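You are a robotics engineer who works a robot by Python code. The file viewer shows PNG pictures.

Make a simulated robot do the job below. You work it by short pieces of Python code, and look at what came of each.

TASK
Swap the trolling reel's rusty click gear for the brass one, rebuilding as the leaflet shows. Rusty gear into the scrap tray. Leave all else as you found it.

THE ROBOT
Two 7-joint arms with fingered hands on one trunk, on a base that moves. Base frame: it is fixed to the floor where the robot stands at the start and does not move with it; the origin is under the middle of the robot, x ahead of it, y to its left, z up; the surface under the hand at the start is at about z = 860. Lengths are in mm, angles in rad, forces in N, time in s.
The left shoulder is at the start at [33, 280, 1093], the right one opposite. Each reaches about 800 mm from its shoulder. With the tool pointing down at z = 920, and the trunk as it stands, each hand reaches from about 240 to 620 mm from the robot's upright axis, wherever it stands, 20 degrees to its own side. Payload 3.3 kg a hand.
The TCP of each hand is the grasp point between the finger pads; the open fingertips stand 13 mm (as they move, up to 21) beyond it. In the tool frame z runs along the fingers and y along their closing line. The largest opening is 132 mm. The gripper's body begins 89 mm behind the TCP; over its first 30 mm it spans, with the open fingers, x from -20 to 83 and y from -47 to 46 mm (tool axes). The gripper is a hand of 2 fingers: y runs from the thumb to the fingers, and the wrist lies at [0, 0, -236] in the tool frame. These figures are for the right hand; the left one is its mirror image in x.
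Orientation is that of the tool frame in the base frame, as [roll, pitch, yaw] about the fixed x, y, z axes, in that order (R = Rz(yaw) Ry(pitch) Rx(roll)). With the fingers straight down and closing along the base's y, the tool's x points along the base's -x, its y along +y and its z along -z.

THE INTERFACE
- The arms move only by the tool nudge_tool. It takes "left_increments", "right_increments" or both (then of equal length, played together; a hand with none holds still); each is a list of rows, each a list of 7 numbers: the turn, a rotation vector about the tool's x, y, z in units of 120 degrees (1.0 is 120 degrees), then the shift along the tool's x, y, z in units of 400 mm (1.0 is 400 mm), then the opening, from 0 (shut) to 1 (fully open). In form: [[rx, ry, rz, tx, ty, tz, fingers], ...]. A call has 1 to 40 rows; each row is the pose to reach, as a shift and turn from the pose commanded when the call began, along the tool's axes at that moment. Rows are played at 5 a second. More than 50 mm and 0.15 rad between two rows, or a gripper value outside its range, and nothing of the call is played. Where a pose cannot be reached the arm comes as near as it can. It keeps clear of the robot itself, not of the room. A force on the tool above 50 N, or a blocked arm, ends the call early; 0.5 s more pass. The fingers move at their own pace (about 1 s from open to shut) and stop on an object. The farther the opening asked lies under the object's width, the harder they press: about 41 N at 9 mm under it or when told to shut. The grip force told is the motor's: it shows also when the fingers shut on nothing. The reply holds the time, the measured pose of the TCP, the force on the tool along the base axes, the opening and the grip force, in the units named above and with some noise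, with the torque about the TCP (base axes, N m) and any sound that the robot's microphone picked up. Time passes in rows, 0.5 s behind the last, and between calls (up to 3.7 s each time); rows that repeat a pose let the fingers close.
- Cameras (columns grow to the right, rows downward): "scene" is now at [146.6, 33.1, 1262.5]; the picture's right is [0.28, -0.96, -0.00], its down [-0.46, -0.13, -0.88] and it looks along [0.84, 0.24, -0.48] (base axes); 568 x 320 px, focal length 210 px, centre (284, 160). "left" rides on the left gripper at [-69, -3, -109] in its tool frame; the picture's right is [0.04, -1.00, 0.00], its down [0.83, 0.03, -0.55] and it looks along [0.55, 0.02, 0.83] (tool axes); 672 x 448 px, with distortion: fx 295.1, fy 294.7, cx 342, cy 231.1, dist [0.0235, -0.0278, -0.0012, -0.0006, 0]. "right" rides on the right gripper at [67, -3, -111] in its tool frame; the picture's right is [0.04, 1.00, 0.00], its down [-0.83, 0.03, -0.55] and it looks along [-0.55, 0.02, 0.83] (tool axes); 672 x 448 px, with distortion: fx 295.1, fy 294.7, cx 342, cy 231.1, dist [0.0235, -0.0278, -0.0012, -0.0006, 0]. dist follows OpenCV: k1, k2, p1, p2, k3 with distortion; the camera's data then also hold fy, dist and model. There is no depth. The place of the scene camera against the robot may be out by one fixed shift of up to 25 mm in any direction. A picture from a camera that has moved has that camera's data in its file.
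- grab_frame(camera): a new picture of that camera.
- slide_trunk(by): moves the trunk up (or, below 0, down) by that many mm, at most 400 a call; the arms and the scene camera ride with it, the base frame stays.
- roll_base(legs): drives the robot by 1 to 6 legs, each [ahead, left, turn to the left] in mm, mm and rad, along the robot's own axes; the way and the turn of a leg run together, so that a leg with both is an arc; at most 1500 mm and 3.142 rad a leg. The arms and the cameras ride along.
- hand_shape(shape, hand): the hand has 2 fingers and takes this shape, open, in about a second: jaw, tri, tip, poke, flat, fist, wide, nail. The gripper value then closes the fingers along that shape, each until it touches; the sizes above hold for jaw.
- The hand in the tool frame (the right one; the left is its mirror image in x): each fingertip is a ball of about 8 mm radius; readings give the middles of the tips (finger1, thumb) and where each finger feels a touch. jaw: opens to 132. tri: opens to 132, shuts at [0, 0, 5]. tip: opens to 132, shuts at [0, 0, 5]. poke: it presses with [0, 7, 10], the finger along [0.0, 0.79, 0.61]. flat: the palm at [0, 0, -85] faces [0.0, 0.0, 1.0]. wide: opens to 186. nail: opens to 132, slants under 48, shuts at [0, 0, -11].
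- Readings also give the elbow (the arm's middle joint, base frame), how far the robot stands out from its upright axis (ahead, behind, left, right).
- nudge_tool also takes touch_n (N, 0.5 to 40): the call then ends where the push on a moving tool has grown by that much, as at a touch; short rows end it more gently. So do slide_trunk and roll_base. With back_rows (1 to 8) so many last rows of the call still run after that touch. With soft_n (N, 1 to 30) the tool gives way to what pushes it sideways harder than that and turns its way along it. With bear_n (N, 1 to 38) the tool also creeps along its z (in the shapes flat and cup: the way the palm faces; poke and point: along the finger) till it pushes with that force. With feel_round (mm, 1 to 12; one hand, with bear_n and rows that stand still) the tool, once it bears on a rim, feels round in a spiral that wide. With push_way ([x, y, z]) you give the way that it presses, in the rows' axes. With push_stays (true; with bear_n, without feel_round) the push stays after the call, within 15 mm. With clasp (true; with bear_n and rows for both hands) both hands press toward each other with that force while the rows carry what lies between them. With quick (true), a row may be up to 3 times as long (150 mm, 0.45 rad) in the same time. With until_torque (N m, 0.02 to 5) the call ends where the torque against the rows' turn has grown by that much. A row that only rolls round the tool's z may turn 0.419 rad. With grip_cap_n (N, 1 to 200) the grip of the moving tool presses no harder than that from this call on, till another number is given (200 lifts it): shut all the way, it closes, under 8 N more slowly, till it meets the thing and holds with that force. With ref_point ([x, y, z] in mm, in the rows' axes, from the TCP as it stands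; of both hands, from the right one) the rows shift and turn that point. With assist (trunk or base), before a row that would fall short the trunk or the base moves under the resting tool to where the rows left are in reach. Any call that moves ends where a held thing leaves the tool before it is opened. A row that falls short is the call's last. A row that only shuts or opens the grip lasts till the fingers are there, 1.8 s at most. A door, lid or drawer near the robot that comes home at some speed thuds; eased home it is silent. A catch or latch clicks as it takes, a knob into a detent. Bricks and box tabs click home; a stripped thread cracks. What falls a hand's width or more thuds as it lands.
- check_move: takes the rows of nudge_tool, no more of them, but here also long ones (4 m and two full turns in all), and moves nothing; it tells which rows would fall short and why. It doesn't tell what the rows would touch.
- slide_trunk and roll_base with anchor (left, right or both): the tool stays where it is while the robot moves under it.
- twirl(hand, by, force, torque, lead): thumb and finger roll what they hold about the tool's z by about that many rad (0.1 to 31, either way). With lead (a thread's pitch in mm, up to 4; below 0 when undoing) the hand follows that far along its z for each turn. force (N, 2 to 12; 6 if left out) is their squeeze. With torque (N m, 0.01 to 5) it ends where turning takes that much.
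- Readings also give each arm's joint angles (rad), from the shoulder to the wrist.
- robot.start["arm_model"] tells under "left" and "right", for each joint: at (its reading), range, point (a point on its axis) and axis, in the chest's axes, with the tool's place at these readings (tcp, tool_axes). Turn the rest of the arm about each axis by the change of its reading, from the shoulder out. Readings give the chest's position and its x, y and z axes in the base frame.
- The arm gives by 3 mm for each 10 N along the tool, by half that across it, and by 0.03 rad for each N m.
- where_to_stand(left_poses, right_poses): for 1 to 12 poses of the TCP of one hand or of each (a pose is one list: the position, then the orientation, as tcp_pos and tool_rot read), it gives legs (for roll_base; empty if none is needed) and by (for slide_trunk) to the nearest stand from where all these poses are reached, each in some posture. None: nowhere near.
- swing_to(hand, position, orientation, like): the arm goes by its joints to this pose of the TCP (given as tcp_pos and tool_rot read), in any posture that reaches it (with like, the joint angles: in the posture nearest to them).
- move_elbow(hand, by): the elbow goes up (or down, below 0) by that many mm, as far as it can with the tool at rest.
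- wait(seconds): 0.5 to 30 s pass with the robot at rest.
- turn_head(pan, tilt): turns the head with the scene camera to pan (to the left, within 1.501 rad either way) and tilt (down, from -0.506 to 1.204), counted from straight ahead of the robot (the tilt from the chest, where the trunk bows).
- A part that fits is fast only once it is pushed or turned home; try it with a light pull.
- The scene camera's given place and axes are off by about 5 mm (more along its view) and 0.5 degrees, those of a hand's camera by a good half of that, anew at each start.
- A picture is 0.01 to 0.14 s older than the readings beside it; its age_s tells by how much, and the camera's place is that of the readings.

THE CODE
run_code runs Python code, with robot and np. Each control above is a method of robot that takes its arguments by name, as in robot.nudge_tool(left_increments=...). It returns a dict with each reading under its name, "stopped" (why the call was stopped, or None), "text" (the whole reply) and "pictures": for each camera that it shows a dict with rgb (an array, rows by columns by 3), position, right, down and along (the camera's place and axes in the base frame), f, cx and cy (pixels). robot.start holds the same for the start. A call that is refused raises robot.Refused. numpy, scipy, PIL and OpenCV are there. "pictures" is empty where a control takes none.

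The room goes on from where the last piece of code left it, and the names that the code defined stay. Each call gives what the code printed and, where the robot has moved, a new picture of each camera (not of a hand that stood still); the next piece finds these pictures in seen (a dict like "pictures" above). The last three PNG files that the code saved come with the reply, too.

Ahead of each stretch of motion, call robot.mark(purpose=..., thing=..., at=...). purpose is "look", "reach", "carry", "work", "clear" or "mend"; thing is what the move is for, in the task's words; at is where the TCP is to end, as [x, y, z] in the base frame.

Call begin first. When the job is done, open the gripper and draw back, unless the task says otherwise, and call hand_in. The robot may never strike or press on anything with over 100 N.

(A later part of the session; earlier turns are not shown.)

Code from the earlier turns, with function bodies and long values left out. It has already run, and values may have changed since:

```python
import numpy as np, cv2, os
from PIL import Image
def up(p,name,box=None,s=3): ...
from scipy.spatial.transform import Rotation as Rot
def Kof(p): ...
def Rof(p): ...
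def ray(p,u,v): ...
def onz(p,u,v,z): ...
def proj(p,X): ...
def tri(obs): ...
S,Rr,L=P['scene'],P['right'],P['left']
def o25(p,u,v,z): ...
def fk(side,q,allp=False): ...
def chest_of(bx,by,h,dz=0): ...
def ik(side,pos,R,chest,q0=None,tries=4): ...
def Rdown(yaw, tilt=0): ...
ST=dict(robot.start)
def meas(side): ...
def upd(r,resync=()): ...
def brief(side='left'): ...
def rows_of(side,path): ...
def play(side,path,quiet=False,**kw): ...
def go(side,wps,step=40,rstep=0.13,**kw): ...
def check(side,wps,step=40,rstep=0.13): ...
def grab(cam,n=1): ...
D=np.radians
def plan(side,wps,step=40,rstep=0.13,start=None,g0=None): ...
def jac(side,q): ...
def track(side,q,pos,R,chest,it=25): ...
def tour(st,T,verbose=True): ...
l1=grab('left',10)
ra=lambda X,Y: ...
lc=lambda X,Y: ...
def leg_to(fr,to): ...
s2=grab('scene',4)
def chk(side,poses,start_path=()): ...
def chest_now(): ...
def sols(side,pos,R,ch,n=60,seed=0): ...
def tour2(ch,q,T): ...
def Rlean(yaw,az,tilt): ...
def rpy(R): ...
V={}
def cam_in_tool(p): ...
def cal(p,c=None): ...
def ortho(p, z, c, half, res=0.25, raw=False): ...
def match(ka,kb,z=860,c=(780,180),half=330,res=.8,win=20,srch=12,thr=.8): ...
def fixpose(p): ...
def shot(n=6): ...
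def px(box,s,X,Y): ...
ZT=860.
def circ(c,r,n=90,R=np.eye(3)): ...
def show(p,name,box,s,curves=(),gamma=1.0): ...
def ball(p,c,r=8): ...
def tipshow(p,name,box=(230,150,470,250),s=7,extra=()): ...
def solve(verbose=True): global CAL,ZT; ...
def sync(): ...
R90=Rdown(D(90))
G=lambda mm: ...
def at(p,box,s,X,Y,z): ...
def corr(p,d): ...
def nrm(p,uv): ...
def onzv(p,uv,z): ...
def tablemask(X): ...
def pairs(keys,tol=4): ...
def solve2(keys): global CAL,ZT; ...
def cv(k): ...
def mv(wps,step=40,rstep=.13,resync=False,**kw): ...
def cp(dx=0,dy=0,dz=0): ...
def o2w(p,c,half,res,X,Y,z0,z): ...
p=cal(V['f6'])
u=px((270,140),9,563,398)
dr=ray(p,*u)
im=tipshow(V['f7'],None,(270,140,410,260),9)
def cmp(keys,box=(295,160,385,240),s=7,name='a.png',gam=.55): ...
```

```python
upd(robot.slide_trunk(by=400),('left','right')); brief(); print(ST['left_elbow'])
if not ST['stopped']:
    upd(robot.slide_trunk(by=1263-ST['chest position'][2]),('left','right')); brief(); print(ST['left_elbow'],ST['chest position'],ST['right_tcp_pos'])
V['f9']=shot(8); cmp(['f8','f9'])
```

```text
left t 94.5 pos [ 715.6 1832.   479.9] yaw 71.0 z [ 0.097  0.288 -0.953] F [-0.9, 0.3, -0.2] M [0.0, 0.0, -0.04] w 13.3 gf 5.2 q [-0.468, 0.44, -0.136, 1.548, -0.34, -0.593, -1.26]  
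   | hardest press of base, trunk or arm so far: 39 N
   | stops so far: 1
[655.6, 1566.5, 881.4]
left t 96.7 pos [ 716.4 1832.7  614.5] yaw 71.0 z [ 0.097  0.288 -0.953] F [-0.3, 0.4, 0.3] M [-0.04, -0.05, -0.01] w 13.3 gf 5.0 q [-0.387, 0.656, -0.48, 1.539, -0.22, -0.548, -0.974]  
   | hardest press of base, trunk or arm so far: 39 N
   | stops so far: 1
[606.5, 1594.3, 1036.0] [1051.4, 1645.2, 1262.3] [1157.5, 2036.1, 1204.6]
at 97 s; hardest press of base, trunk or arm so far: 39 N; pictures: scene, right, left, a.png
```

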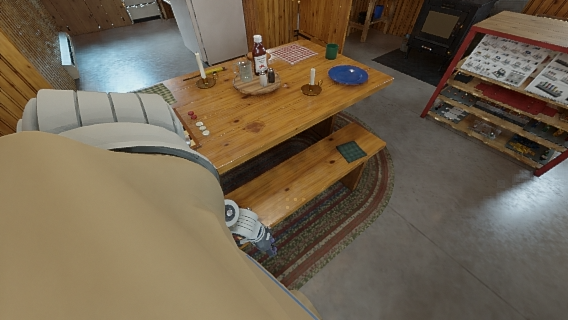

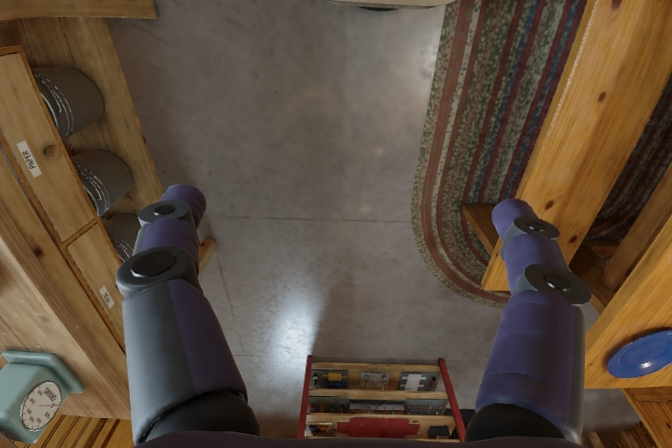

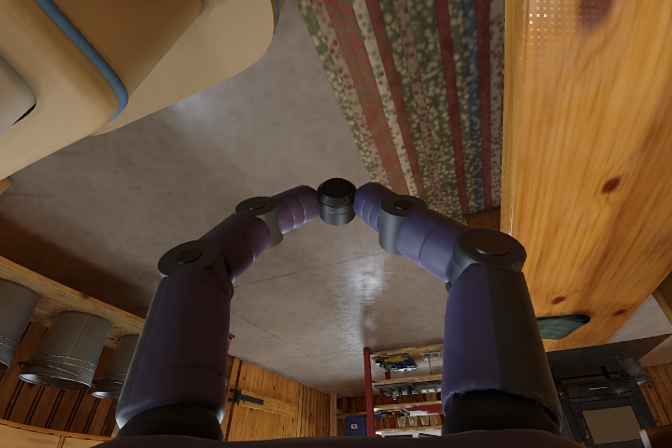

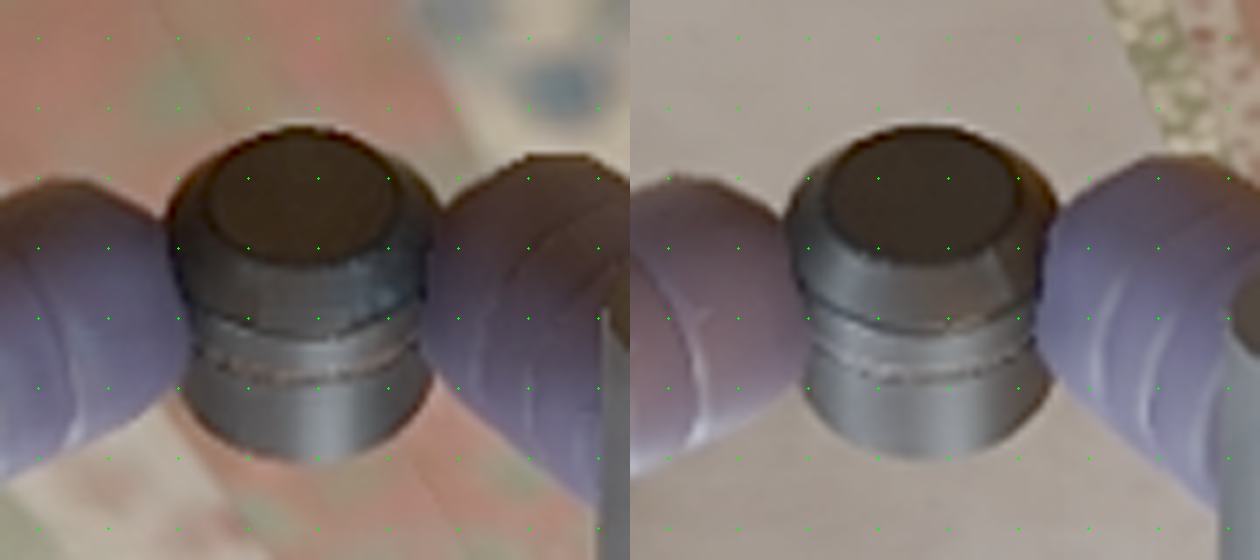

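```python
STAND=np.array([1298,-55,D(105)])
ch=chest_now(); b=np.array(ST['robot x, y, heading'])
def rebase(fr,to):
    Rz=Rot.from_euler('z',to[2]-fr[2]).as_matrix(); return (lambda p:Rz@(np.array(p,float)-[fr[0],fr[1],0])+[to[0],to[1],0]),Rz
Tf,Rz_=rebase(b,STAND); chS=(Tf(ch[0]),Rz_@ch[1])
for nm,p,R in[('set',(640,-60,875),Rdown(D(0),D(-66))),('set2',(640,-60,875),Rdown(D(-25),D(-66))),('carry',(740,90,1070),Rdown(D(-40),D(-50)))]:
    print(nm)
    for q,mg,el in sorted(sols('left',p,R,chS,50),key=lambda o:o[0][0]): print('  ',q.round(2),round(mg,2),el.round())
```

```text
set
   [-0.58  0.22  0.14  2.    1.17 -0.62  1.82] 0.3 [ 988. -252. 1011.]
   [-0.32  1.28 -0.62  2.03 -0.93 -1.79 -1.41] 0.22 [ 757. -186. 1161.]
   [ 0.05  1.38 -1.16  2.05 -0.58 -1.76 -1.55] 0.25 [ 744. -164. 1183.]
   [ 0.84 -0.3   2.38  2.04 -0.78 -0.52  1.02] 0.1 [1035.  101. 1056.]
   [ 0.87  1.39 -2.16  2.06 -0.16 -1.74 -1.73] 0.26 [ 734. -133. 1201.]
   [ 2.89  1.83  2.41  2.03 -0.83 -1.78 -1.45] 0.08 [ 753. -181. 1168.]
set2
   [-1.02  0.96 -0.32  1.94  1.28 -0.55  2.6 ] 0.13 [ 829. -297. 1149.]
   [-0.79 -0.    0.72  2.01  0.07 -0.31  2.12] 0.37 [1052. -296. 1043.]
   [-0.35 -0.28  1.32  2.   -0.55 -0.35  1.87] 0.12 [1096. -182.  991.]
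   [ 0.18 -0.25  2.    1.95 -1.15 -0.5   1.63] 0.16 [1054.  -57.  976.]
   [ 0.89  1.22 -2.4   1.93 -1.33 -1.95 -0.53] 0.06 [ 741.  -99. 1171.]
   [ 0.96  0.4   2.47  1.96  1.11 -1.9  -1.5 ] 0.1 [ 842.   55. 1093.]
carry
at 97 s; hardest press of base, trunk or arm so far: 39 N; pictures: none, as the robot has not moved
```

```python
pcS=np.array([735,20,1075]); RcS=Rdown(D(0),D(-15))
qc,e,mg=track('left',[0,1.9,-.3,2.2,-1,0,-1],pcS,RcS,chS,60); print(qc,e,mg)
q=qc
for p,R,_ in plan('left',[dict(p=[640,-60,930],R=Rdown(0,D(-66))),dict(p=[640,-60,875])],50,.2,start=(pcS,RcS)):
    q,e,mg=track('left',q,p,R,chS,25); print(p.round(),q.round(2),round(e,3),round(mg,2))
q0=np.array(ST['left_joint angles']); mn=1e9
for s in np.linspace(0,1,7):
    p,R,pts=fk('left',q0+(qc-q0)*s,True); P_=ch[0]+ch[1]@p; print(round(s,2),P_.round(),'wrist',(ch[0]+ch[1]@pts[5]).round())
```

```text
[ 0.177  2.286 -0.244  2.387 -1.141  0.214 -1.082] 1.0048591735576162e-15 0.12608121485773038
[ 716.    4. 1046.] [ 0.04  2.28 -0.3   2.51 -1.11 -0.13 -0.94] 0.013 0.0
[ 697.  -12. 1017.] [-0.29  2.3  -0.29  2.51 -1.1  -0.53 -0.7 ] 0.166 0.0
[678. -28. 988.] [-0.93  2.44 -0.14  2.51 -1.25 -0.9  -0.14] 0.138 0.0
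[659. -44. 959.] [-1.15  2.57 -0.13  2.5  -1.47 -1.03  0.84] 0.711 0.0
[640. -60. 930.] [-1.15  2.57 -0.11  2.36 -1.47 -0.96  1.28] 1.306 0.0
[640. -60. 902.] [-1.15  2.57 -0.11  2.31 -1.47 -0.99  1.33] 1.472 0.0
[640. -60. 875.] [-1.15  2.57 -0.11  2.27 -1.47 -1.02  1.4 ] 1.658 0.0
0.0 [ 714. 1830.  616.] wrist [ 691. 1761.  841.]
0.17 [ 667. 1916.  695.] wrist [ 630. 1819.  907.]
0.33 [ 640. 1965.  783.] wrist [ 589. 1860.  989.]
0.5 [ 621. 1978.  867.] wrist [ 567. 1883. 1077.]
0.67 [ 599. 1959.  941.] wrist [ 563. 1885. 1162.]
0.83 [ 568. 1918. 1007.] wrist [ 572. 1871. 1239.]
1.0 [ 531. 1858. 1075.] wrist [ 590. 1842. 1303.]
at 97 s; hardest press of base, trunk or arm so far: 39 N; pictures: none, as the robot has not moved
```

```python
for az in(180,160,140):
    R=Rdown(D(az-180),D(-66)); print('az',az)
    for q,mg,el in sorted(sols('left',(570,10,872),R,chS,40),key=lambda o:o[0][0]):
        qq=q; res=[]
        for p in[(570,10,920),(580,12,970),(600,15,1020),(620,20,1060)]:
            qq,e,m2=track('left',qq,p,R,chS,30); res.append('X' if e>.01 else round(m2,2))
        print('  ',q.round(2),round(mg,2),el.round(),res,qq.round(2))
```

```text
az 180
   [-0.19  0.96 -0.69  1.63  1.46 -1.19  2.41] 0.01 [ 803. -178. 1080.] [np.float64(0.17), np.float64(0.31), np.float64(0.22), np.float64(0.07)] [ 0.56 -0.25  0.79  2.45  1.22 -0.75  0.12]
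   [-0.01 -0.11  0.77  1.77  0.59 -0.48  1.44] 0.29 [1028.  -88.  971.] [np.float64(0.35), np.float64(0.38), np.float64(0.22), np.float64(0.07)] [ 0.56 -0.25  0.79  2.45  1.22 -0.75  0.12]
   [ 0.2   1.18 -1.38  1.65  1.39 -1.43  2.85] 0.07 [ 761. -143. 1130.] [np.float64(0.01), 'X', 'X', 'X'] [ 1.19  1.74 -1.87  2.44  0.46 -1.85  3.  ]
   [ 0.53  1.35 -1.68  1.78  0.52 -1.5  -2.56] 0.5 [ 740. -137. 1182.] [np.float64(0.46), np.float64(0.38), np.float64(0.2), np.float64(0.07)] [ 0.79  1.73 -1.53  2.44  0.54 -1.85 -2.94]
   [ 0.63 -0.33  1.7   1.8  -0.09 -0.39  0.92] 0.07 [1042.   70. 1029.] [np.float64(0.06), np.float64(0.05), np.float64(0.09), np.float64(0.07)] [ 1.72 -0.27  2.32  2.44 -0.42 -0.76  0.2 ]
   [ 0.64  1.29 -1.48  1.72 -1.   -1.49 -1.34] 0.46 [ 740. -111. 1176.] [np.float64(0.4), np.float64(0.35), np.float64(0.21), np.float64(0.07)] [-0.39  0.68  0.65  2.44 -0.71 -1.84 -3.  ]
   [ 0.99 -0.19  2.22  1.78 -0.47 -0.44  0.62] 0.21 [ 991.  127. 1088.] [np.float64(0.21), np.float64(0.2), np.float64(0.18), np.float64(0.07)] [ 1.73 -0.26  2.34  2.44 -0.45 -0.76  0.2 ]
   [ 2.95  2.19  2.46  1.63  1.46 -1.19  2.4 ] 0.01 [ 804. -179. 1079.] ['X', 'X', 'X', 'X'] [ 2.97  2.57  2.57  2.51  1.47 -0.33  0.6 ]
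az 160
   [-0.7   0.64  0.17  1.8   0.66 -0.62  2.42] 0.45 [ 882. -276. 1069.] [np.float64(0.37), np.float64(0.34), np.float64(0.15), np.float64(0.0)] [-0.7   0.48  0.67  2.51  0.39 -1.24  2.13]
   [-0.62  1.18 -0.52  1.75  1.07 -0.88  2.88] 0.39 [ 778. -225. 1148.] [np.float64(0.2), np.float64(0.22), np.float64(0.15), np.float64(0.0)] [-0.69  0.49  0.63  2.51  0.49 -1.24  2.04]
   [-0.28 -0.01  0.9   1.83 -0.02 -0.49  1.81] 0.39 [1019. -175.  979.] [np.float64(0.44), np.float64(0.34), np.float64(0.15), np.float64(0.0)] [-0.71  0.47  0.81  2.51 -0.03 -1.24  2.49]
   [ 0.28 -0.21  1.62  1.81 -0.56 -0.58  1.34] 0.19 [1032.  -24.  982.] [np.float64(0.2), np.float64(0.22), np.float64(0.15), np.float64(0.0)] [-0.7   0.47  0.9   2.51 -0.3  -1.24  2.71]
   [ 0.72 -0.09  2.19  1.77 -0.92 -0.75  0.97] 0.31 [ 976.   67. 1030.] [np.float64(0.3), np.float64(0.28), np.float64(0.16), np.float64(0.0)] [-0.7   0.47  0.91  2.51 -0.32 -1.24  2.73]
   [ 0.75  1.34 -2.33  1.72  1.26 -1.14 -2.99] 0.21 [ 738. -135. 1186.] ['X', 'X', 'X', 'X'] [ 2.48  2.5  -2.08  2.51 -1.12 -1.25 -2.77]
   [ 2.64  1.88  2.4   1.74  1.12 -0.93  2.96] 0.17 [ 766. -208. 1159.] [np.float64(0.22), np.float64(0.01), 'X', 'X'] [ 2.97  1.42  1.54  2.51  1.47 -0.82  2.24]
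az 140
   [-1.03  1.14 -0.12  1.65  0.84 -0.36  2.97] 0.12 [ 788. -263. 1176.] [np.float64(0.2), np.float64(0.32), np.float64(0.27), np.float64(0.12)] [-0.75  0.42  1.32  2.4  -0.91 -0.6   2.95]
   [-0.93  0.71  0.36  1.71  0.33 -0.19  2.62] 0.22 [ 869. -308. 1114.] [np.float64(0.26), np.float64(0.34), np.float64(0.27), np.float64(0.12)] [-0.75  0.41  1.32  2.4  -0.91 -0.6   2.95]
   [-0.66  0.34  0.77  1.71 -0.2  -0.18  2.26] 0.49 [ 946. -281. 1040.] [np.float64(0.46), np.float64(0.45), np.float64(0.27), np.float64(0.12)] [-0.73  0.41  1.33  2.4  -0.94 -0.6   2.95]
   [-0.12  0.06  1.45  1.64 -0.9  -0.39  1.76] 0.46 [ 984. -150.  976.] [np.float64(0.5), np.float64(0.45), np.float64(0.29), np.float64(0.12)] [-0.63  0.39  1.37  2.4  -1.06 -0.6   2.95]
   [ 0.41  1.42 -2.11  1.57  1.27 -0.66 -2.98] 0.19 [ 741. -167. 1196.] ['X', 'X', 'X', 'X'] [ 0.29  2.07 -1.81  2.39  1.22 -0.6  -3.  ]
   [ 1.03  0.5   2.32  1.62  1.02 -1.65 -1.47] 0.25 [ 816.   47. 1117.] [np.float64(0.26), np.float64(0.18), np.float64(0.1), np.float64(0.04)] [ 0.82  0.07  1.58  2.4   0.63 -1.97 -0.18]
   [ 1.12  0.49  2.43  1.7   0.45 -1.64 -1.06] 0.13 [ 817.   62. 1133.] [np.float64(0.29), np.float64(0.21), np.float64(0.11), np.float64(0.04)] [ 0.97  0.08  1.71  2.4   0.42 -1.97 -0.18]
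at 97 s; hardest press of base, trunk or arm so far: 39 N; pictures: none, as the robot has not moved
```

```python
Tb,Rzb=rebase(STAND,b)
robot.mark(purpose="mend",thing="cap",at=[735,20,1075])
upd(robot.swing_to(hand='left',position=[float(x) for x in Tb(pcS)],orientation=rpy(Rzb@RcS),like=[float(x) for x in qc]),('left',)); brief()
V['f10']=shot(6); cmp(['f9','f10'])
if not ST['stopped'] and ST['left_gripper_width']>12:
    b0=np.array(ST['robot x, y, heading']); b1=np.array([1315,980,D(90)]); b2=np.array([1325,200,D(90)])
    upd(robot.roll_base(legs=[leg_to(b0,b1),leg_to(b1,b2),leg_to(b2,STAND+[3,0,0])]),('left','right')); print(ST['text'])
    V['f11']=shot(6); cmp(['f9','f10','f11'])
```

```text
Traceback (most recent call last):
  File "code56", line 4, in <module>
    upd(robot.swing_to(hand='left',position=[float(x) for x in Tb(pcS)],orientation=rpy(Rzb@RcS),like=[float(x) for x in qc]),('left',)); brief()
        ~~~~~~~~~~~~~~^^^^^^^^^^^^^^^^^^^^^^^^^^^^^^^^^^^^^^^^^^^^^^^^^^^^^^^^^^^^^^^^^^^^^^^^^^^^^^^^^^^^^^^^^^^^^^^^^^^^^^^
Refused: it found no way there; nothing moved
at 97 s; hardest press of base, trunk or arm so far: 39 N; pictures: scene
```

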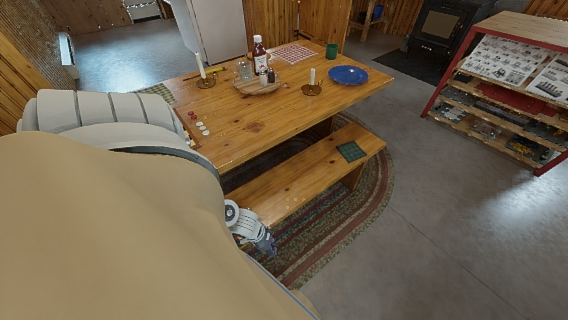

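```python
pcS=np.array([745,90,1075]); RcS=Rdown(D(10),D(0))
qc,e,mg=track('left',[-0.1,2.1,0,2.0,-1.1,0.4,-.8],pcS,RcS,chS,8); print(qc,e,mg)
robot.mark(purpose="mend",thing="cap",at=[745,90,1075])
upd(robot.swing_to(hand='left',position=[float(x) for x in Tb(pcS)],orientation=rpy(Rzb@RcS),like=[float(x) for x in qc]),('left',)); brief()
V['f10']=shot(6); cmp(['f9','f10'])
if not ST['stopped'] and ST['left_gripper_width']>12:
    b0=np.array(ST['robot x, y, heading']); b1=np.array([1315,980,D(90)]); b2=np.array([1325,200,D(90)])
    upd(robot.roll_base(legs=[leg_to(b0,b1),leg_to(b1,b2),leg_to(b2,STAND+[3,0,0])]),('left','right')); print(ST['text'])
    V['f11']=shot(6); cmp(['f9','f10','f11'])
```

```text
[-0.144  2.225  0.014  1.993 -1.125  0.512 -1.061] 2.1877332753690342e-15 0.3404636750896426
Traceback (most recent call last):
  File "code57", line 5, in <module>
    upd(robot.swing_to(hand='left',position=[float(x) for x in Tb(pcS)],orientation=rpy(Rzb@RcS),like=[float(x) for x in qc]),('left',)); brief()
        ~~~~~~~~~~~~~~^^^^^^^^^^^^^^^^^^^^^^^^^^^^^^^^^^^^^^^^^^^^^^^^^^^^^^^^^^^^^^^^^^^^^^^^^^^^^^^^^^^^^^^^^^^^^^^^^^^^^^^
Refused: it found no way there; nothing moved
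at 97 s; hardest press of base, trunk or arm so far: 39 N; pictures: scene
```

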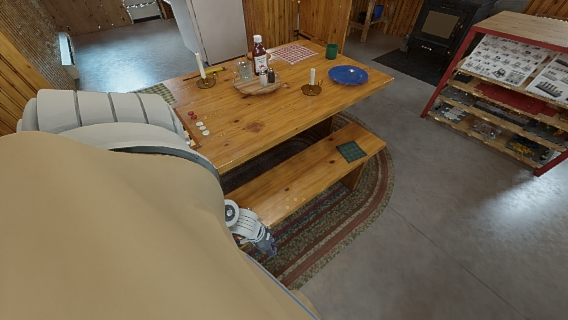

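```python
print(Tb(pcS))
for w in([dict(p=[620,1900,850],R=Rdown(D(35),D(0))),dict(p=Tb(pcS),R=Rzb@RcS)],
         [dict(p=[600,1900,850],R=Rdown(D(30),D(-20))),dict(p=[520,1900,1060],R=Rdown(D(-10),D(-25)))],
         [dict(p=[640,1980,850],R=Rdown(D(30),D(0))),dict(p=[600,2010,1060],R=Rdown(D(0),D(0)))]):
    check('left',w,step=48,rstep=.145)
```

```text
[ 559.236 1922.765 1075.   ]
left hand would fall short: row 10, 11 (row 10: joint 3, 5 at its end (1 is at the shoulder); short by 36.0 mm and 0.105 rad; another posture of the arm reaches the last pose; with assist the robot looks for a place from which the rows are in reach)
left fingertips at the last pose, as now bent (base frame): [[557.0, 1905.0, 1071.0], [560.0, 1935.0, 1072.0]]
left hand would fall short: row 10, 11, 12 (row 10: joint 3, 5 at its end (1 is at the shoulder); short by 3.0 mm and 0.017 rad; another posture of the arm reaches the last pose; with assist the robot looks for a place from which the rows are in reach)
left fingertips at the last pose, as now bent (base frame): [[515.0, 1883.0, 1056.0], [520.0, 1913.0, 1057.0]]
every row is in reach
left fingertips at the last pose, as now bent (base frame): [[599.0, 1992.0, 1057.0], [599.0, 2022.0, 1058.0]]
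at 97 s; hardest press of base, trunk or arm so far: 39 N; pictures: scene
```

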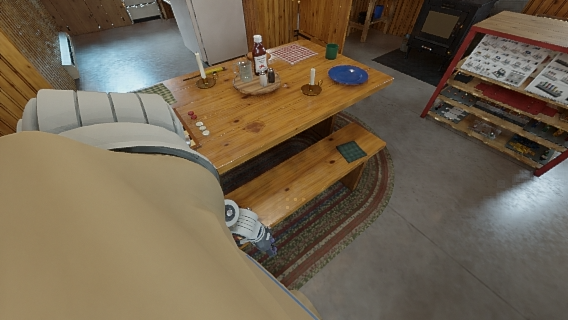

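```python
w=[dict(p=[640,1980,850],R=Rdown(D(30),D(0))),dict(p=[600,2010,1070],R=Rdown(D(0),D(0)))]
t=check('left',w,step=45,rstep=.145)
if 'short' not in t:
    robot.mark(purpose="mend",thing="cap",at=[763,188,1070])
    mv(w,step=45,rstep=.145)
    V['f10']=shot(6); cmp(['f9','f10'])
    if not ST['stopped'] and ST['left_gripper_width']>12:
        b0=np.array(ST['robot x, y, heading']); b1=np.array([1315,980,D(90)]); b2=np.array([1325,200,D(90)])
        upd(robot.roll_base(legs=[leg_to(b0,b1),leg_to(b1,b2),leg_to(b2,STAND+[3,0,0])]),('left','right')); print(ST['text'])
        V['f11']=shot(6); cmp(['f9','f10','f11'])
```

```text
every row is in reach
left fingertips at the last pose, as now bent (base frame): [[599.0, 1992.0, 1067.0], [599.0, 2022.0, 1068.0]]
left t 99.8 pos [ 597.5 2007.3 1071.9] yaw 0.0 z [ 0.004  0.007 -1.   ] F [-0.5, -0.1, -0.7] M [0.0, 0.03, 0.0] w 12.7 gf 5.0 q [2.389, 0.981, -2.314, 1.686, -1.484, 0.403, -1.005]  
   | left joints allow a turn about the tool's z of: [1.92, -4.014]
   | hardest press of base, trunk or arm so far: 39 N
   | stops so far: 1
   cam-tcp [ 598.8  2007.58 1072.26] yaw 0.07 lean [2.  3.9] cmd [ 600. 2010. 1070.] tips [[0.0, 14.8, 5.4], [-0.4, -13.3, 4.0]]
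clock: 109.2
left_tcp_pos: [754.2, 203.2, 1070.8]
left_tool_rot: [-3.137, -0.007, 0.255]
left_wrist_force: [0.0, 0.5, 0.2]
left_moment: [0.01, 0.01, -0.03]
left_gripper_width: 12.7
left_finger_force: 5.1
left_shape: jaw
left_fingertips: [[0.0, 14.8, 5.4], [-0.4, -13.3, 4.0]]
left_touch: [[-0.1, 9.0, 6.4], [-0.3, -7.9, 6.2]]
left_joint angles: [2.389, 0.984, -2.311, 1.688, -1.485, 0.403, -1.004]
left_elbow: [755.3, -8.6, 1380.1]
right_tcp_pos: [1289.2, 371.9, 1206.2]
right_tool_rot: [-3.134, -0.002, -1.32]
right_wrist_force: [-0.3, -0.6, -0.6]
right_moment: [-0.01, 0.01, 0.0]
right_gripper_width: 132.0
right_finger_force: 0.0
right_shape: jaw
right_fingertips: [[0.2, 74.4, 4.2], [-0.3, -73.7, 4.6]]
right_joint angles: [2.44, -0.066, -2.061, 1.206, -1.468, 0.979, 1.098]
right_elbow: [1464.4, 236.5, 1470.3]
trunk travel left (down, up): [-544.0, 217.0]
robot x, y, heading: [1290.7, -36.6, 1.824]
stands out: [445.0, 309.0, 588.0, 336.0]
chest position: [1286.0, -30.7, 1262.4]
chest axes: [[-0.2482, 0.9686, -0.0141], [-0.9687, -0.2483, -0.0022], [-0.0056, 0.0131, 0.9999]]
head pan, tilt: [0.948, 0.848]
hardest press of base, trunk or arm so far: 39 N
stops so far: 1
at 109 s; hardest press of base, trunk or arm so far: 39 N; pictures: scene, right, left, a.png
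```

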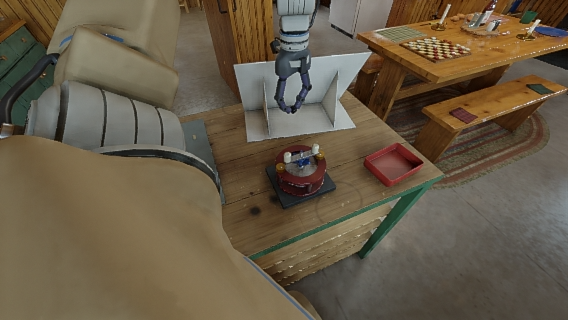

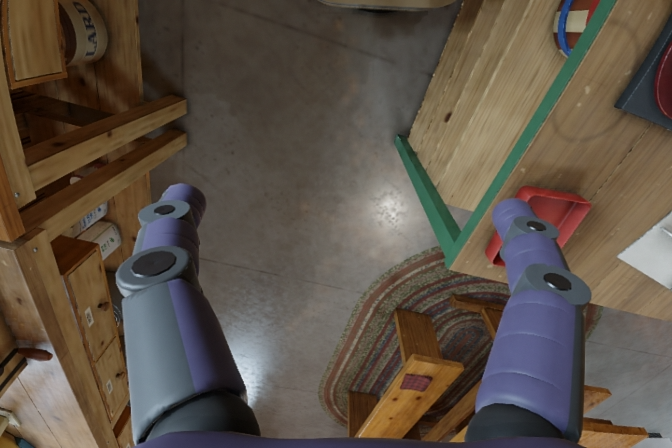

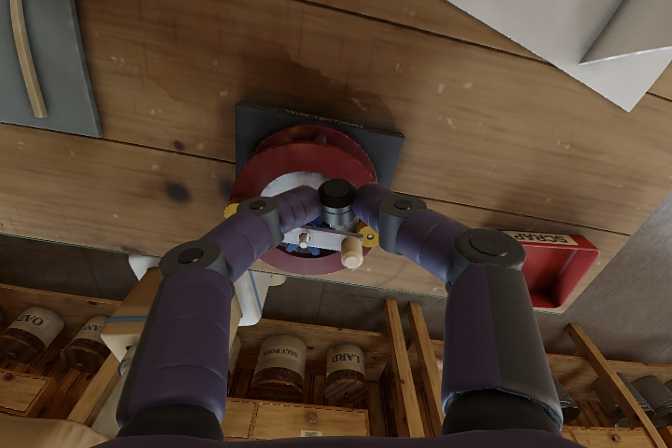

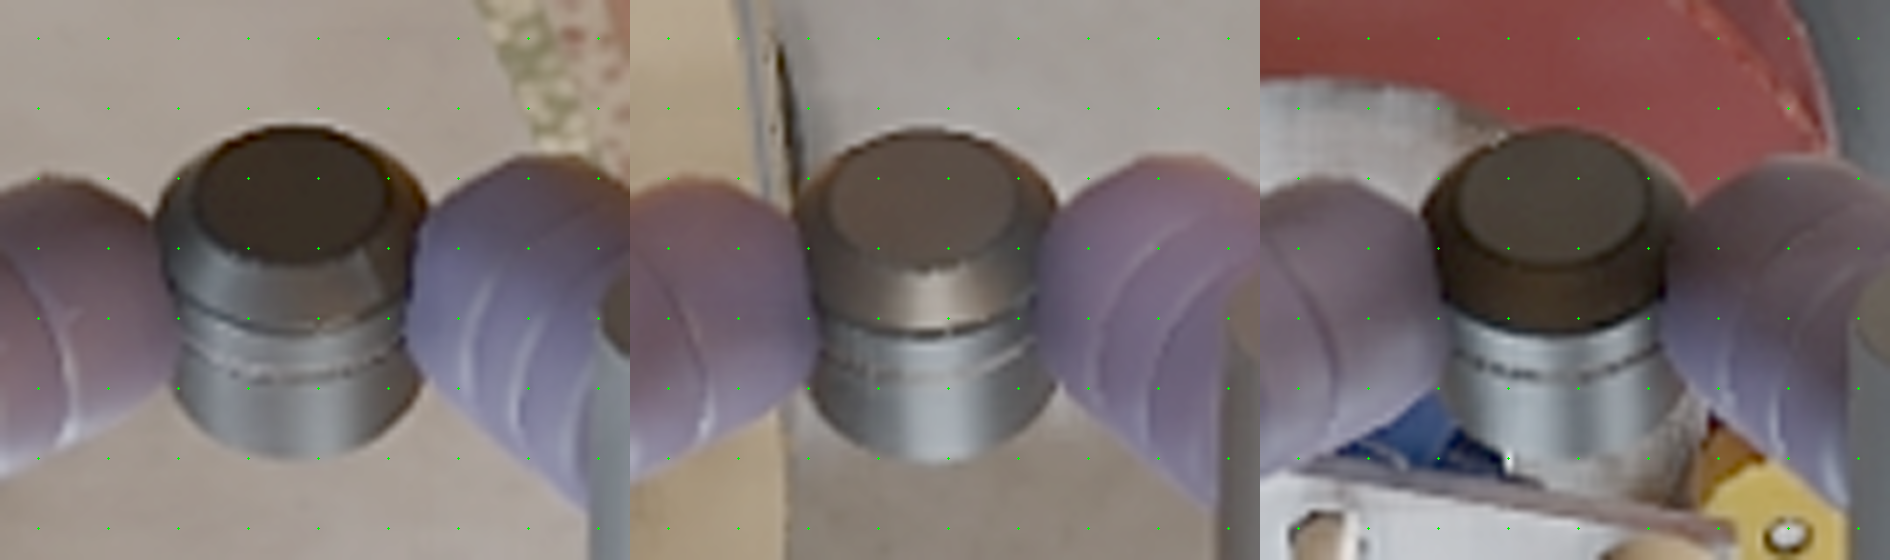

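```python
for k in('a','c','m1'):
    M=[m for m in match(k,'f11',z=ZT,c=(830,150),half=240,res=.7,win=20,srch=22,thr=.75) if tablemask(m[4])]
    d=np.array([(m[5]-m[4])[:2] for m in M]); print(k,len(M),np.median(d,0) if len(M) else None)
for w in([dict(p=[690,110,1020],R=Rdown(D(5),D(-20))),dict(p=[620,35,965],R=Rdown(0,D(-45))),dict(p=[572,10,910],R=Rdown(0,D(-66))),dict(p=[570,10,872])],
         [dict(p=[680,140,990],R=Rdown(D(5),D(-10))),dict(p=[610,50,930],R=Rdown(0,D(-25))),dict(p=[572,10,900],R=Rdown(0,D(-66))),dict(p=[570,10,872])],
         [dict(p=[670,90,1040],R=Rdown(D(0),D(-35))),dict(p=[600,20,980],R=Rdown(0,D(-60))),dict(p=[572,10,910],R=Rdown(0,D(-66))),dict(p=[570,10,872])]):
    check('left',w,step=40,rstep=.14)
```

```text
a 5 [ 1.86  -0.676]
c 0 None
m1 17 [ 1.806 -0.479]
left hand would fall short: row 3, 4, 5, 6, 7, 8, 9, 10, 11, 12 (row 3: joint 3, 5 at its end (1 is at the shoulder); short by 11.0 mm and 0.035 rad; another posture of the arm reaches the last pose; with assist the robot looks for a place from which the rows are in reach)
left fingertips at the last pose, as now bent (base frame): [[568.0, -5.0, 871.0], [569.0, 23.0, 871.0]]
left hand would fall short: row 8, 14, 15 (row 8: joint 3, 5 at its end (1 is at the shoulder); short by 31.0 mm and 0.07 rad; another posture of the arm reaches the last pose; with assist the robot looks for a place from which the rows are in reach)
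left fingertips at the last pose, as now bent (base frame): [[568.0, -5.0, 871.0], [569.0, 23.0, 871.0]]
left hand would fall short: row 3, 4, 5, 6, 7, 8, 9, 10, 11, 12 (row 3: joint 3, 5 at its end (1 is at the shoulder); short by 21.0 mm and 0.087 rad; another posture of the arm reaches the last pose; with assist the robot looks for a place from which the rows are in reach)
left fingertips at the last pose, as now bent (base frame): [[568.0, -5.0, 871.0], [569.0, 23.0, 871.0]]
at 109 s; hardest press of base, trunk or arm so far: 39 N; pictures: scene
```

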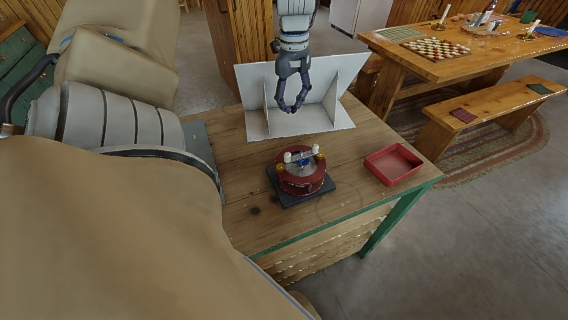

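```python
for yaw in(0,8):
  for w in([dict(p=[700,110,960],R=Rdown(D(8),D(-5))),dict(p=[640,45,910],R=Rdown(D(yaw),D(-20))),dict(p=[575,10,895],R=Rdown(D(yaw),D(-45))),dict(p=[570,10,885],R=Rdown(D(yaw),D(-64))),dict(p=[570,10,872])],
         [dict(p=[700,110,950],R=Rdown(D(8),D(0))),dict(p=[620,40,900],R=Rdown(D(yaw),D(-10))),dict(p=[560,10,895],R=Rdown(D(yaw),D(-40))),dict(p=[550,10,885],R=Rdown(D(yaw),D(-64))),dict(p=[550,10,872])]):
    print(robot.check_move(left_increments=rows_of('left',plan('left',w,40,.14)))['text'].split('\n')[0][:150])
ch=chest_now(); hv=np.array([575,10,915]); Rs=Rdown(0,D(-66))
qs,e,mg=track('left',[0.64,1.35,-1.5,1.85,-0.5,-1.55,-1.7],hv,Rs,ch,8); print(qs,e,mg); q0=np.array(ST['left_joint angles'])
for s in np.linspace(0,1,9):
    p,R,pts=fk('left',q0+(qs-q0)*s,True); P_=ch[0]+ch[1]@p; print(round(s,2),P_.round(),(ch[1]@R[:,2]).round(2),'wrist',(ch[0]+ch[1]@pts[5]).round())
```

```text
every row is in reach
every row is in reach
left hand would fall short: row 14, 15 (row 14: joint 3, 5 at its end (1 is at the shoulder); short by 1.0 mm and 0.07 rad; another posture of the arm
every row is in reach
[ 0.139  1.529 -1.157  2.014 -0.011 -1.569 -2.16 ] 2.252615899889073e-06 0.4381167164216644
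0.0 [ 757.  200. 1075.] [ 0.    0.01 -1.  ] wrist [ 757.  198. 1311.]
0.12 [ 759.  237. 1003.] [-0.03  0.12 -0.99] wrist [ 766.  208. 1237.]
0.25 [762. 260. 943.] [-0.06  0.25 -0.97] wrist [ 776.  201. 1171.]
0.38 [754. 265. 897.] [-0.13  0.36 -0.93] wrist [ 785.  181. 1116.]
0.5 [730. 251. 866.] [-0.26  0.42 -0.87] wrist [ 791.  152. 1072.]
0.62 [692. 214. 851.] [-0.43  0.41 -0.8 ] wrist [ 794.  116. 1041.]
0.75 [646. 156. 854.] [-0.63  0.33 -0.71] wrist [ 794.   79. 1021.]
0.88 [604.  85. 876.] [-0.8   0.18 -0.58] wrist [ 793.   42. 1012.]
1.0 [575.  10. 915.] [-0.91 -0.   -0.41] wrist [ 791.   10. 1011.]
at 109 s; hardest press of base, trunk or arm so far: 39 N; pictures: scene
```

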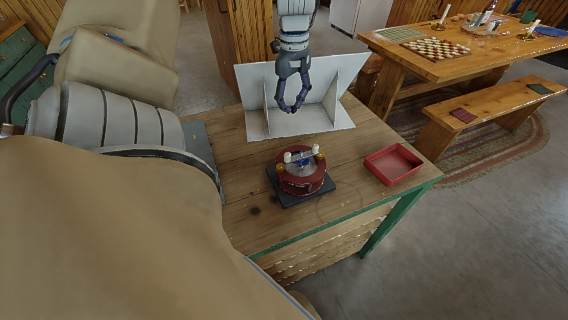

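```python
robot.mark(purpose="mend",thing="cap",at=[570,10,870])
mv([dict(p=[700,110,960],R=Rdown(D(8),D(-5))),dict(p=[640,45,910],R=Rdown(0,D(-20))),dict(p=[575,10,895],R=Rdown(0,D(-45))),dict(p=[570,10,883],R=Rdown(0,D(-64)))],rstep=.14)
print(ST['left_elbow'])
V['f12']=shot(6); cmp(['f11','f12'])
print(check('left',[dict(p=[570,10,866],n=8)])[:200])
```

```text
left t 112.6 pos [568.8   8.1 884.3] yaw -0.1 z [-0.891 -0.003 -0.454] F [-1.3, 0.4, 0.7] M [0.02, -0.02, 0.01] w 12.7 gf 5.7 q [1.391, 1.051, -2.562, 1.805, -1.491, -1.201, -0.374]  
   | left joints allow a turn about the tool's z of: [0.0, 0.0]
   | hardest press of base, trunk or arm so far: 39 N
   | stops so far: 1
   cam-tcp [568.43   8.6  883.96] yaw 0.28 lean [-890.8   -4.7] cmd [570.  10. 883.] tips [[0.0, 14.8, 5.4], [-0.4, -13.3, 4.0]]
[737.2, 1.4, 1205.9]
every row is in reach
left fingertips at the last pose, as now bent (base frame): [[568.0, -5.0, 865.0], [569.0, 23.0, 865.0]]
every row is in reach
left fingertips at the last pose, as now bent (base frame): [[568.0, -5.0, 865.0], [569.0, 23.0, 865.0]]
at 113 s; hardest press of base, trunk or arm so far: 39 N; pictures: scene, left, a.png
```

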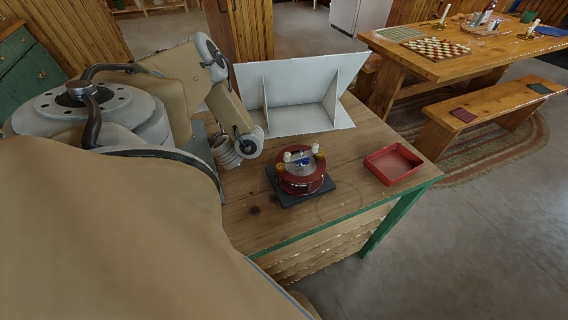

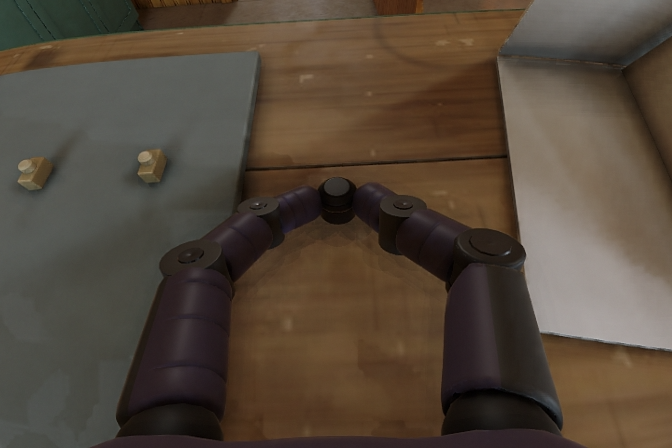

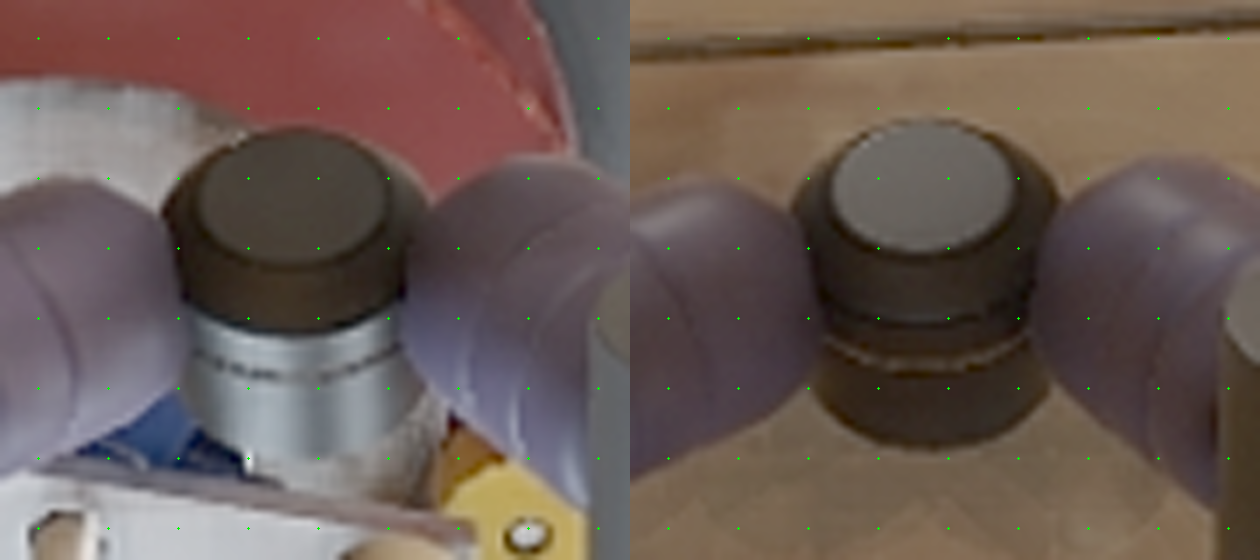

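```python
mv([dict(p=[570,18,876],n=2),dict(p=[570,18,866],n=7)],touch_n=2)
V['f13']=shot(6); cmp(['f12','f13'])
```

```text
left t 114.7 pos [569.4  17.2 871.7] yaw 0.4 z [-0.897 -0.002 -0.441] F [0.3, 0.5, 2.2] M [-0.05, 0.02, 0.0] w 12.7 gf 5.2 q [1.323, 0.979, -2.543, 1.733, -1.482, -1.175, -0.337] STOP stopped in row 8 (left hand): the force on the tool changed by as much as was asked; the commanded pose now lies on the row's line, as far along as the tool got
   | left joints allow a turn about the tool's z of: [0.0, -3.316]
   | hardest press of base, trunk or arm so far: 39 N
   | stops so far: 1
   | stopped in row 8 (left hand): the force on the tool changed by as much as was asked; the commanded pose now lies on the row's line, as far along as the tool got
   cam-tcp [569.42  18.67 872.21] yaw 0.41 lean [-897.3   -1. ] cmd [569.4  17.2 871.7] tips [[0.0, 14.8, 5.4], [-0.4, -13.3, 4.0]]
at 115 s; hardest press of base, trunk or arm so far: 39 N; pictures: scene, left, a.png
```

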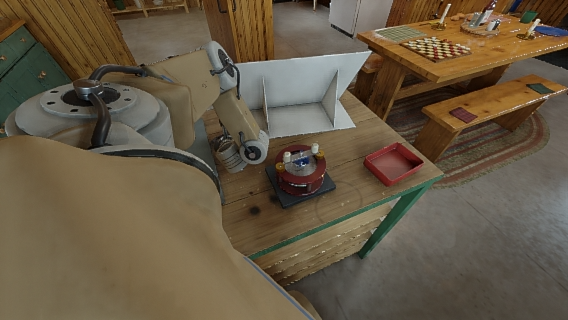

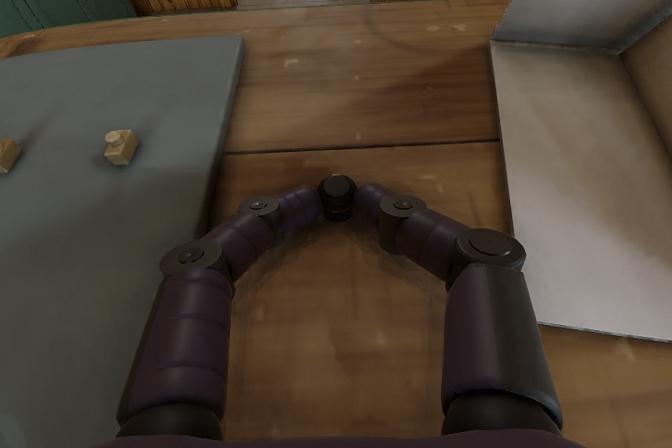

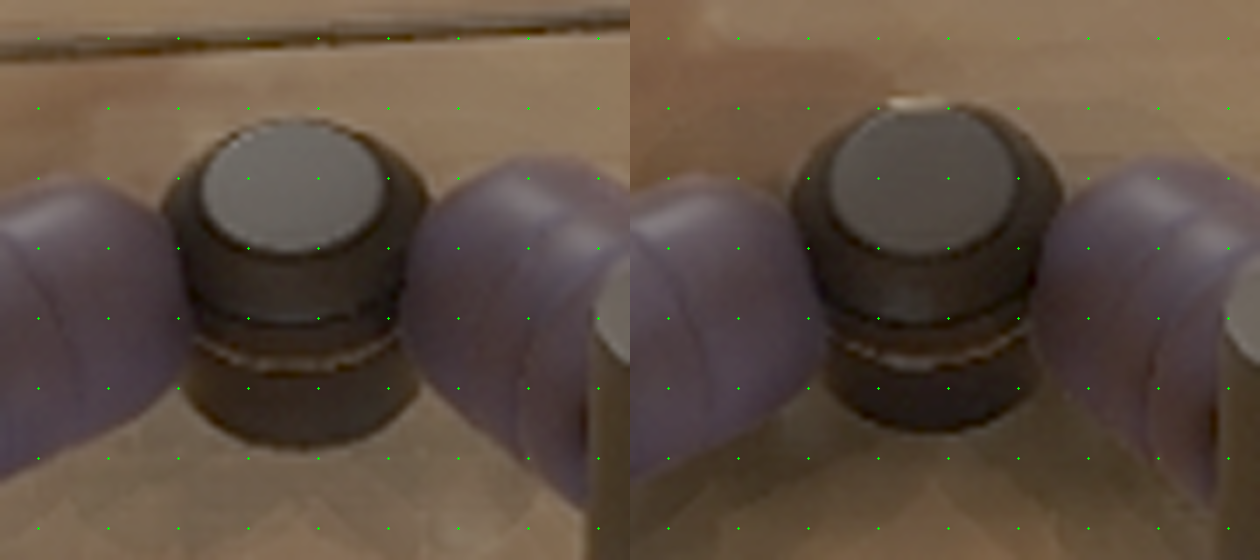

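```python
robot.mark(purpose="clear",thing="cap",at=[600,30,930])
w=[dict(g=G(28),n=1),dict(p=cp(2,0,22),R=Rdown(0,D(-52)),n=2),dict(p=[600,25,925],R=Rdown(D(10),D(-12)),g=G(34))]
t=check('left',w,rstep=.14)
if 'short' not in t:
    mv(w,rstep=.14); V['f14']=shot(6)
    ch=chest_now(); hv=np.array([843,188,1040])
    qs,e,mg=track('left',[-0.65,2.36,0.5,2.03,-1.05,0.45,0.75],hv,R90,ch,8); print(qs,e,mg); q0=np.array(ST['left_joint angles'])
    for s in np.linspace(0,1,9):
        p,R,pts=fk('left',q0+(qs-q0)*s,True); P_=ch[0]+ch[1]@p; print(round(s,2),P_.round(),(ch[1]@R[:,2]).round(2),'wrist',(ch[0]+ch[1]@pts[5]).round())
```

```text
every row is in reach
left fingertips at the last pose, as now bent (base frame): [[604.0, 11.0, 921.0], [600.0, 38.0, 922.0]]
left t 117.6 pos [600.3  24.6 925.6] yaw 9.9 z [-0.209 -0.036 -0.977] F [-0.1, -0.9, -0.6] M [0.01, 0.02, -0.01] w 33.0 gf 0.1 q [1.99, 1.67, -2.061, 1.653, -1.464, -0.262, -1.662]  
   | left joints allow a turn about the tool's z of: [1.222, -4.538]
   | hardest press of base, trunk or arm so far: 39 N
   | stops so far: 1
   cam-tcp [601.86  24.37 923.5 ] yaw 9.98 lean [-212.5  -36. ] cmd [600.  25. 925.] tips [[0.2, 25.1, 5.1], [-0.6, -24.7, 5.2]]
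[-0.598  2.336  0.528  2.093 -1.057  0.405  0.806] 2.237927638478769e-15 0.2296997569615451
0.0 [604.  23. 927.] [-0.21 -0.03 -0.98] wrist [ 654.   30. 1158.]
0.12 [613.  12. 933.] [-0.17  0.03 -0.99] wrist [ 652.    5. 1166.]
0.25 [609.   1. 958.] [-0.17  0.07 -0.98] wrist [ 649.  -16. 1190.]
0.38 [601.   1. 998.] [-0.21  0.1  -0.97] wrist [ 650.  -24. 1228.]
0.5 [ 600.   19. 1044.] [-0.26  0.12 -0.96] wrist [ 660.  -10. 1270.]
0.62 [ 617.   60. 1080.] [-0.28  0.14 -0.95] wrist [ 683.   28. 1304.]
0.75 [ 662.  115. 1092.] [-0.25  0.13 -0.96] wrist [ 721.   84. 1319.]
0.88 [ 739.  165. 1076.] [-0.15  0.1  -0.98] wrist [ 775.  142. 1308.]
1.0 [ 843.  188. 1040.] [-0.  0. -1.] wrist [ 843.  188. 1276.]
at 118 s; hardest press of base, trunk or arm so far: 39 N; pictures: scene, left
```

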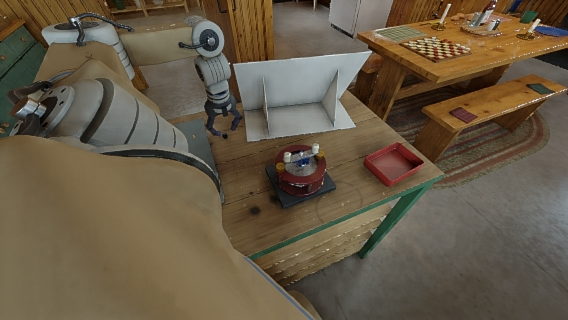

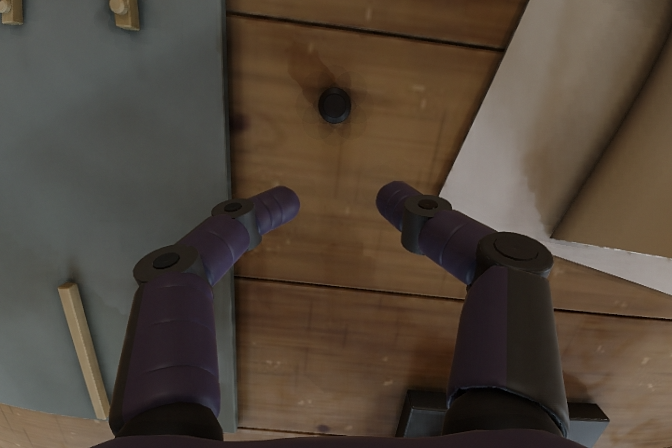

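```python
print('leaflet top corner',tri([(S,310,117),(s2,244,62)]),tri([(cal(fixpose(dict(l1))),303,342),(s2,244,62)]))
hv=np.array([790,70,1035])
qs,e,mg=track('left',[-0.3,2.25,0.1,2.2,-1.0,0.45,0.6],hv,R90,ch,8); print(qs,e,mg)
for s in np.linspace(0,1,9):
    p,R,pts=fk('left',q0+(qs-q0)*s,True); P_=ch[0]+ch[1]@p; Rw=ch[1]@R; print(round(s,2),P_.round(),'f',(P_+Rw@[0,65,-50]).round(),(P_+Rw@[0,-65,-50]).round(),'cam',(P_+Rw@[-95,0,-105]).round())
```

```text
leaflet top corner (array([ 589.347,  100.924, 1126.679]), [np.float64(0.9903671203193118), np.float64(0.9903671203194351)]) (array([ 535.289,  124.064, 1161.139]), [np.float64(56.6586319660094), np.float64(56.65863196600936)])
[ 0.028  2.139 -0.12   2.332 -1.097  0.337  0.553] 2.369422986779038e-15 0.18082358836594326
0.0 [604.  23. 927.] f [625. -39. 976.] [603.  89. 976.] cam [ 534.   10. 1050.]
0.12 [624.  24. 929.] f [659. -36. 972.] [605.  82. 985.] cam [ 555.  -19. 1045.]
0.25 [638.  24. 941.] f [685. -30. 981.] [ 604.   69. 1000.] cam [ 578.  -45. 1049.]
0.38 [649.  24. 961.] f [ 705.  -21. 1000.] [ 604.   57. 1021.] cam [ 603.  -64. 1062.]
0.5 [661.  29. 985.] f [ 724.   -6. 1024.] [ 609.   50. 1045.] cam [ 630.  -71. 1081.]
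0.62 [ 678.   38. 1009.] f [ 745.   12. 1049.] [ 622.   49. 1067.] cam [ 661.  -68. 1102.]
0.75 [ 705.   51. 1027.] f [ 773.   34. 1069.] [ 645.   55. 1083.] cam [ 698.  -55. 1120.]
0.88 [ 742.   64. 1036.] f [ 810.   55. 1082.] [ 680.   64. 1089.] cam [ 741.  -39. 1133.]
1.0 [ 790.   70. 1035.] f [ 855.   70. 1085.] [ 725.   70. 1085.] cam [ 790.  -25. 1140.]
at 118 s; hardest press of base, trunk or arm so far: 39 N; pictures: none, as the robot has not moved
```

```python
robot.mark(purpose="reach",thing="handle",at=[844,191,990])
upd(robot.swing_to(hand='left',position=[float(x) for x in hv],orientation=rpy(R90),like=[float(x) for x in qs]),('left',)); brief()
V['h0']=shot(8)
R180=Rdown(D(180))
w=[dict(p=[844,191,1028],R=Rdown(D(181)),g=G(118))]
t=check('left',w,rstep=.145)
if 'short' not in t and not ST['stopped']:
    mv(w,rstep=.145); V['h1']=shot(10); up(V['h1'],'a.png',(190,40,490,290),5)
```

```text
left t 121.5 pos [ 790.1   68.5 1035.7] yaw 89.7 z [-0.003  0.003 -1.   ] F [0.4, 0.8, 0.1] M [0.0, 0.0, 0.02] w 33.0 gf 0.1 q [0.068, 2.121, -0.127, 2.354, -1.124, 0.333, 0.553]  
   | hardest press of base, trunk or arm so far: 39 N
   | stops so far: 1
every row is in reach
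left fingertips at the last pose, as now bent (base frame): [[843.0, 218.0, 1022.0], [844.0, 168.0, 1022.0]]
left t 124.1 pos [ 843.4  193.7 1027.3] yaw -178.6 z [ 0.002 -0.01  -1.   ] F [-0.2, 0.0, -0.3] M [0.0, 0.02, 0.01] w 117.6 gf 0.1 q [-0.607, 2.375, 0.471, 2.093, -0.979, 0.391, 2.423]  
   | left joints allow a turn about the tool's z of: [5.411, -0.524]
   | hardest press of base, trunk or arm so far: 39 N
   | stops so far: 1
   cam-tcp [ 843.03  193.25 1027.23] yaw -178.50 lean [ 1.5 -8.1] cmd [ 844.  191. 1028.] tips [[-0.5, 66.4, 5.4], [0.1, -66.2, 5.0]]
at 124 s; hardest press of base, trunk or arm so far: 39 N; pictures: scene, left, a.png
```

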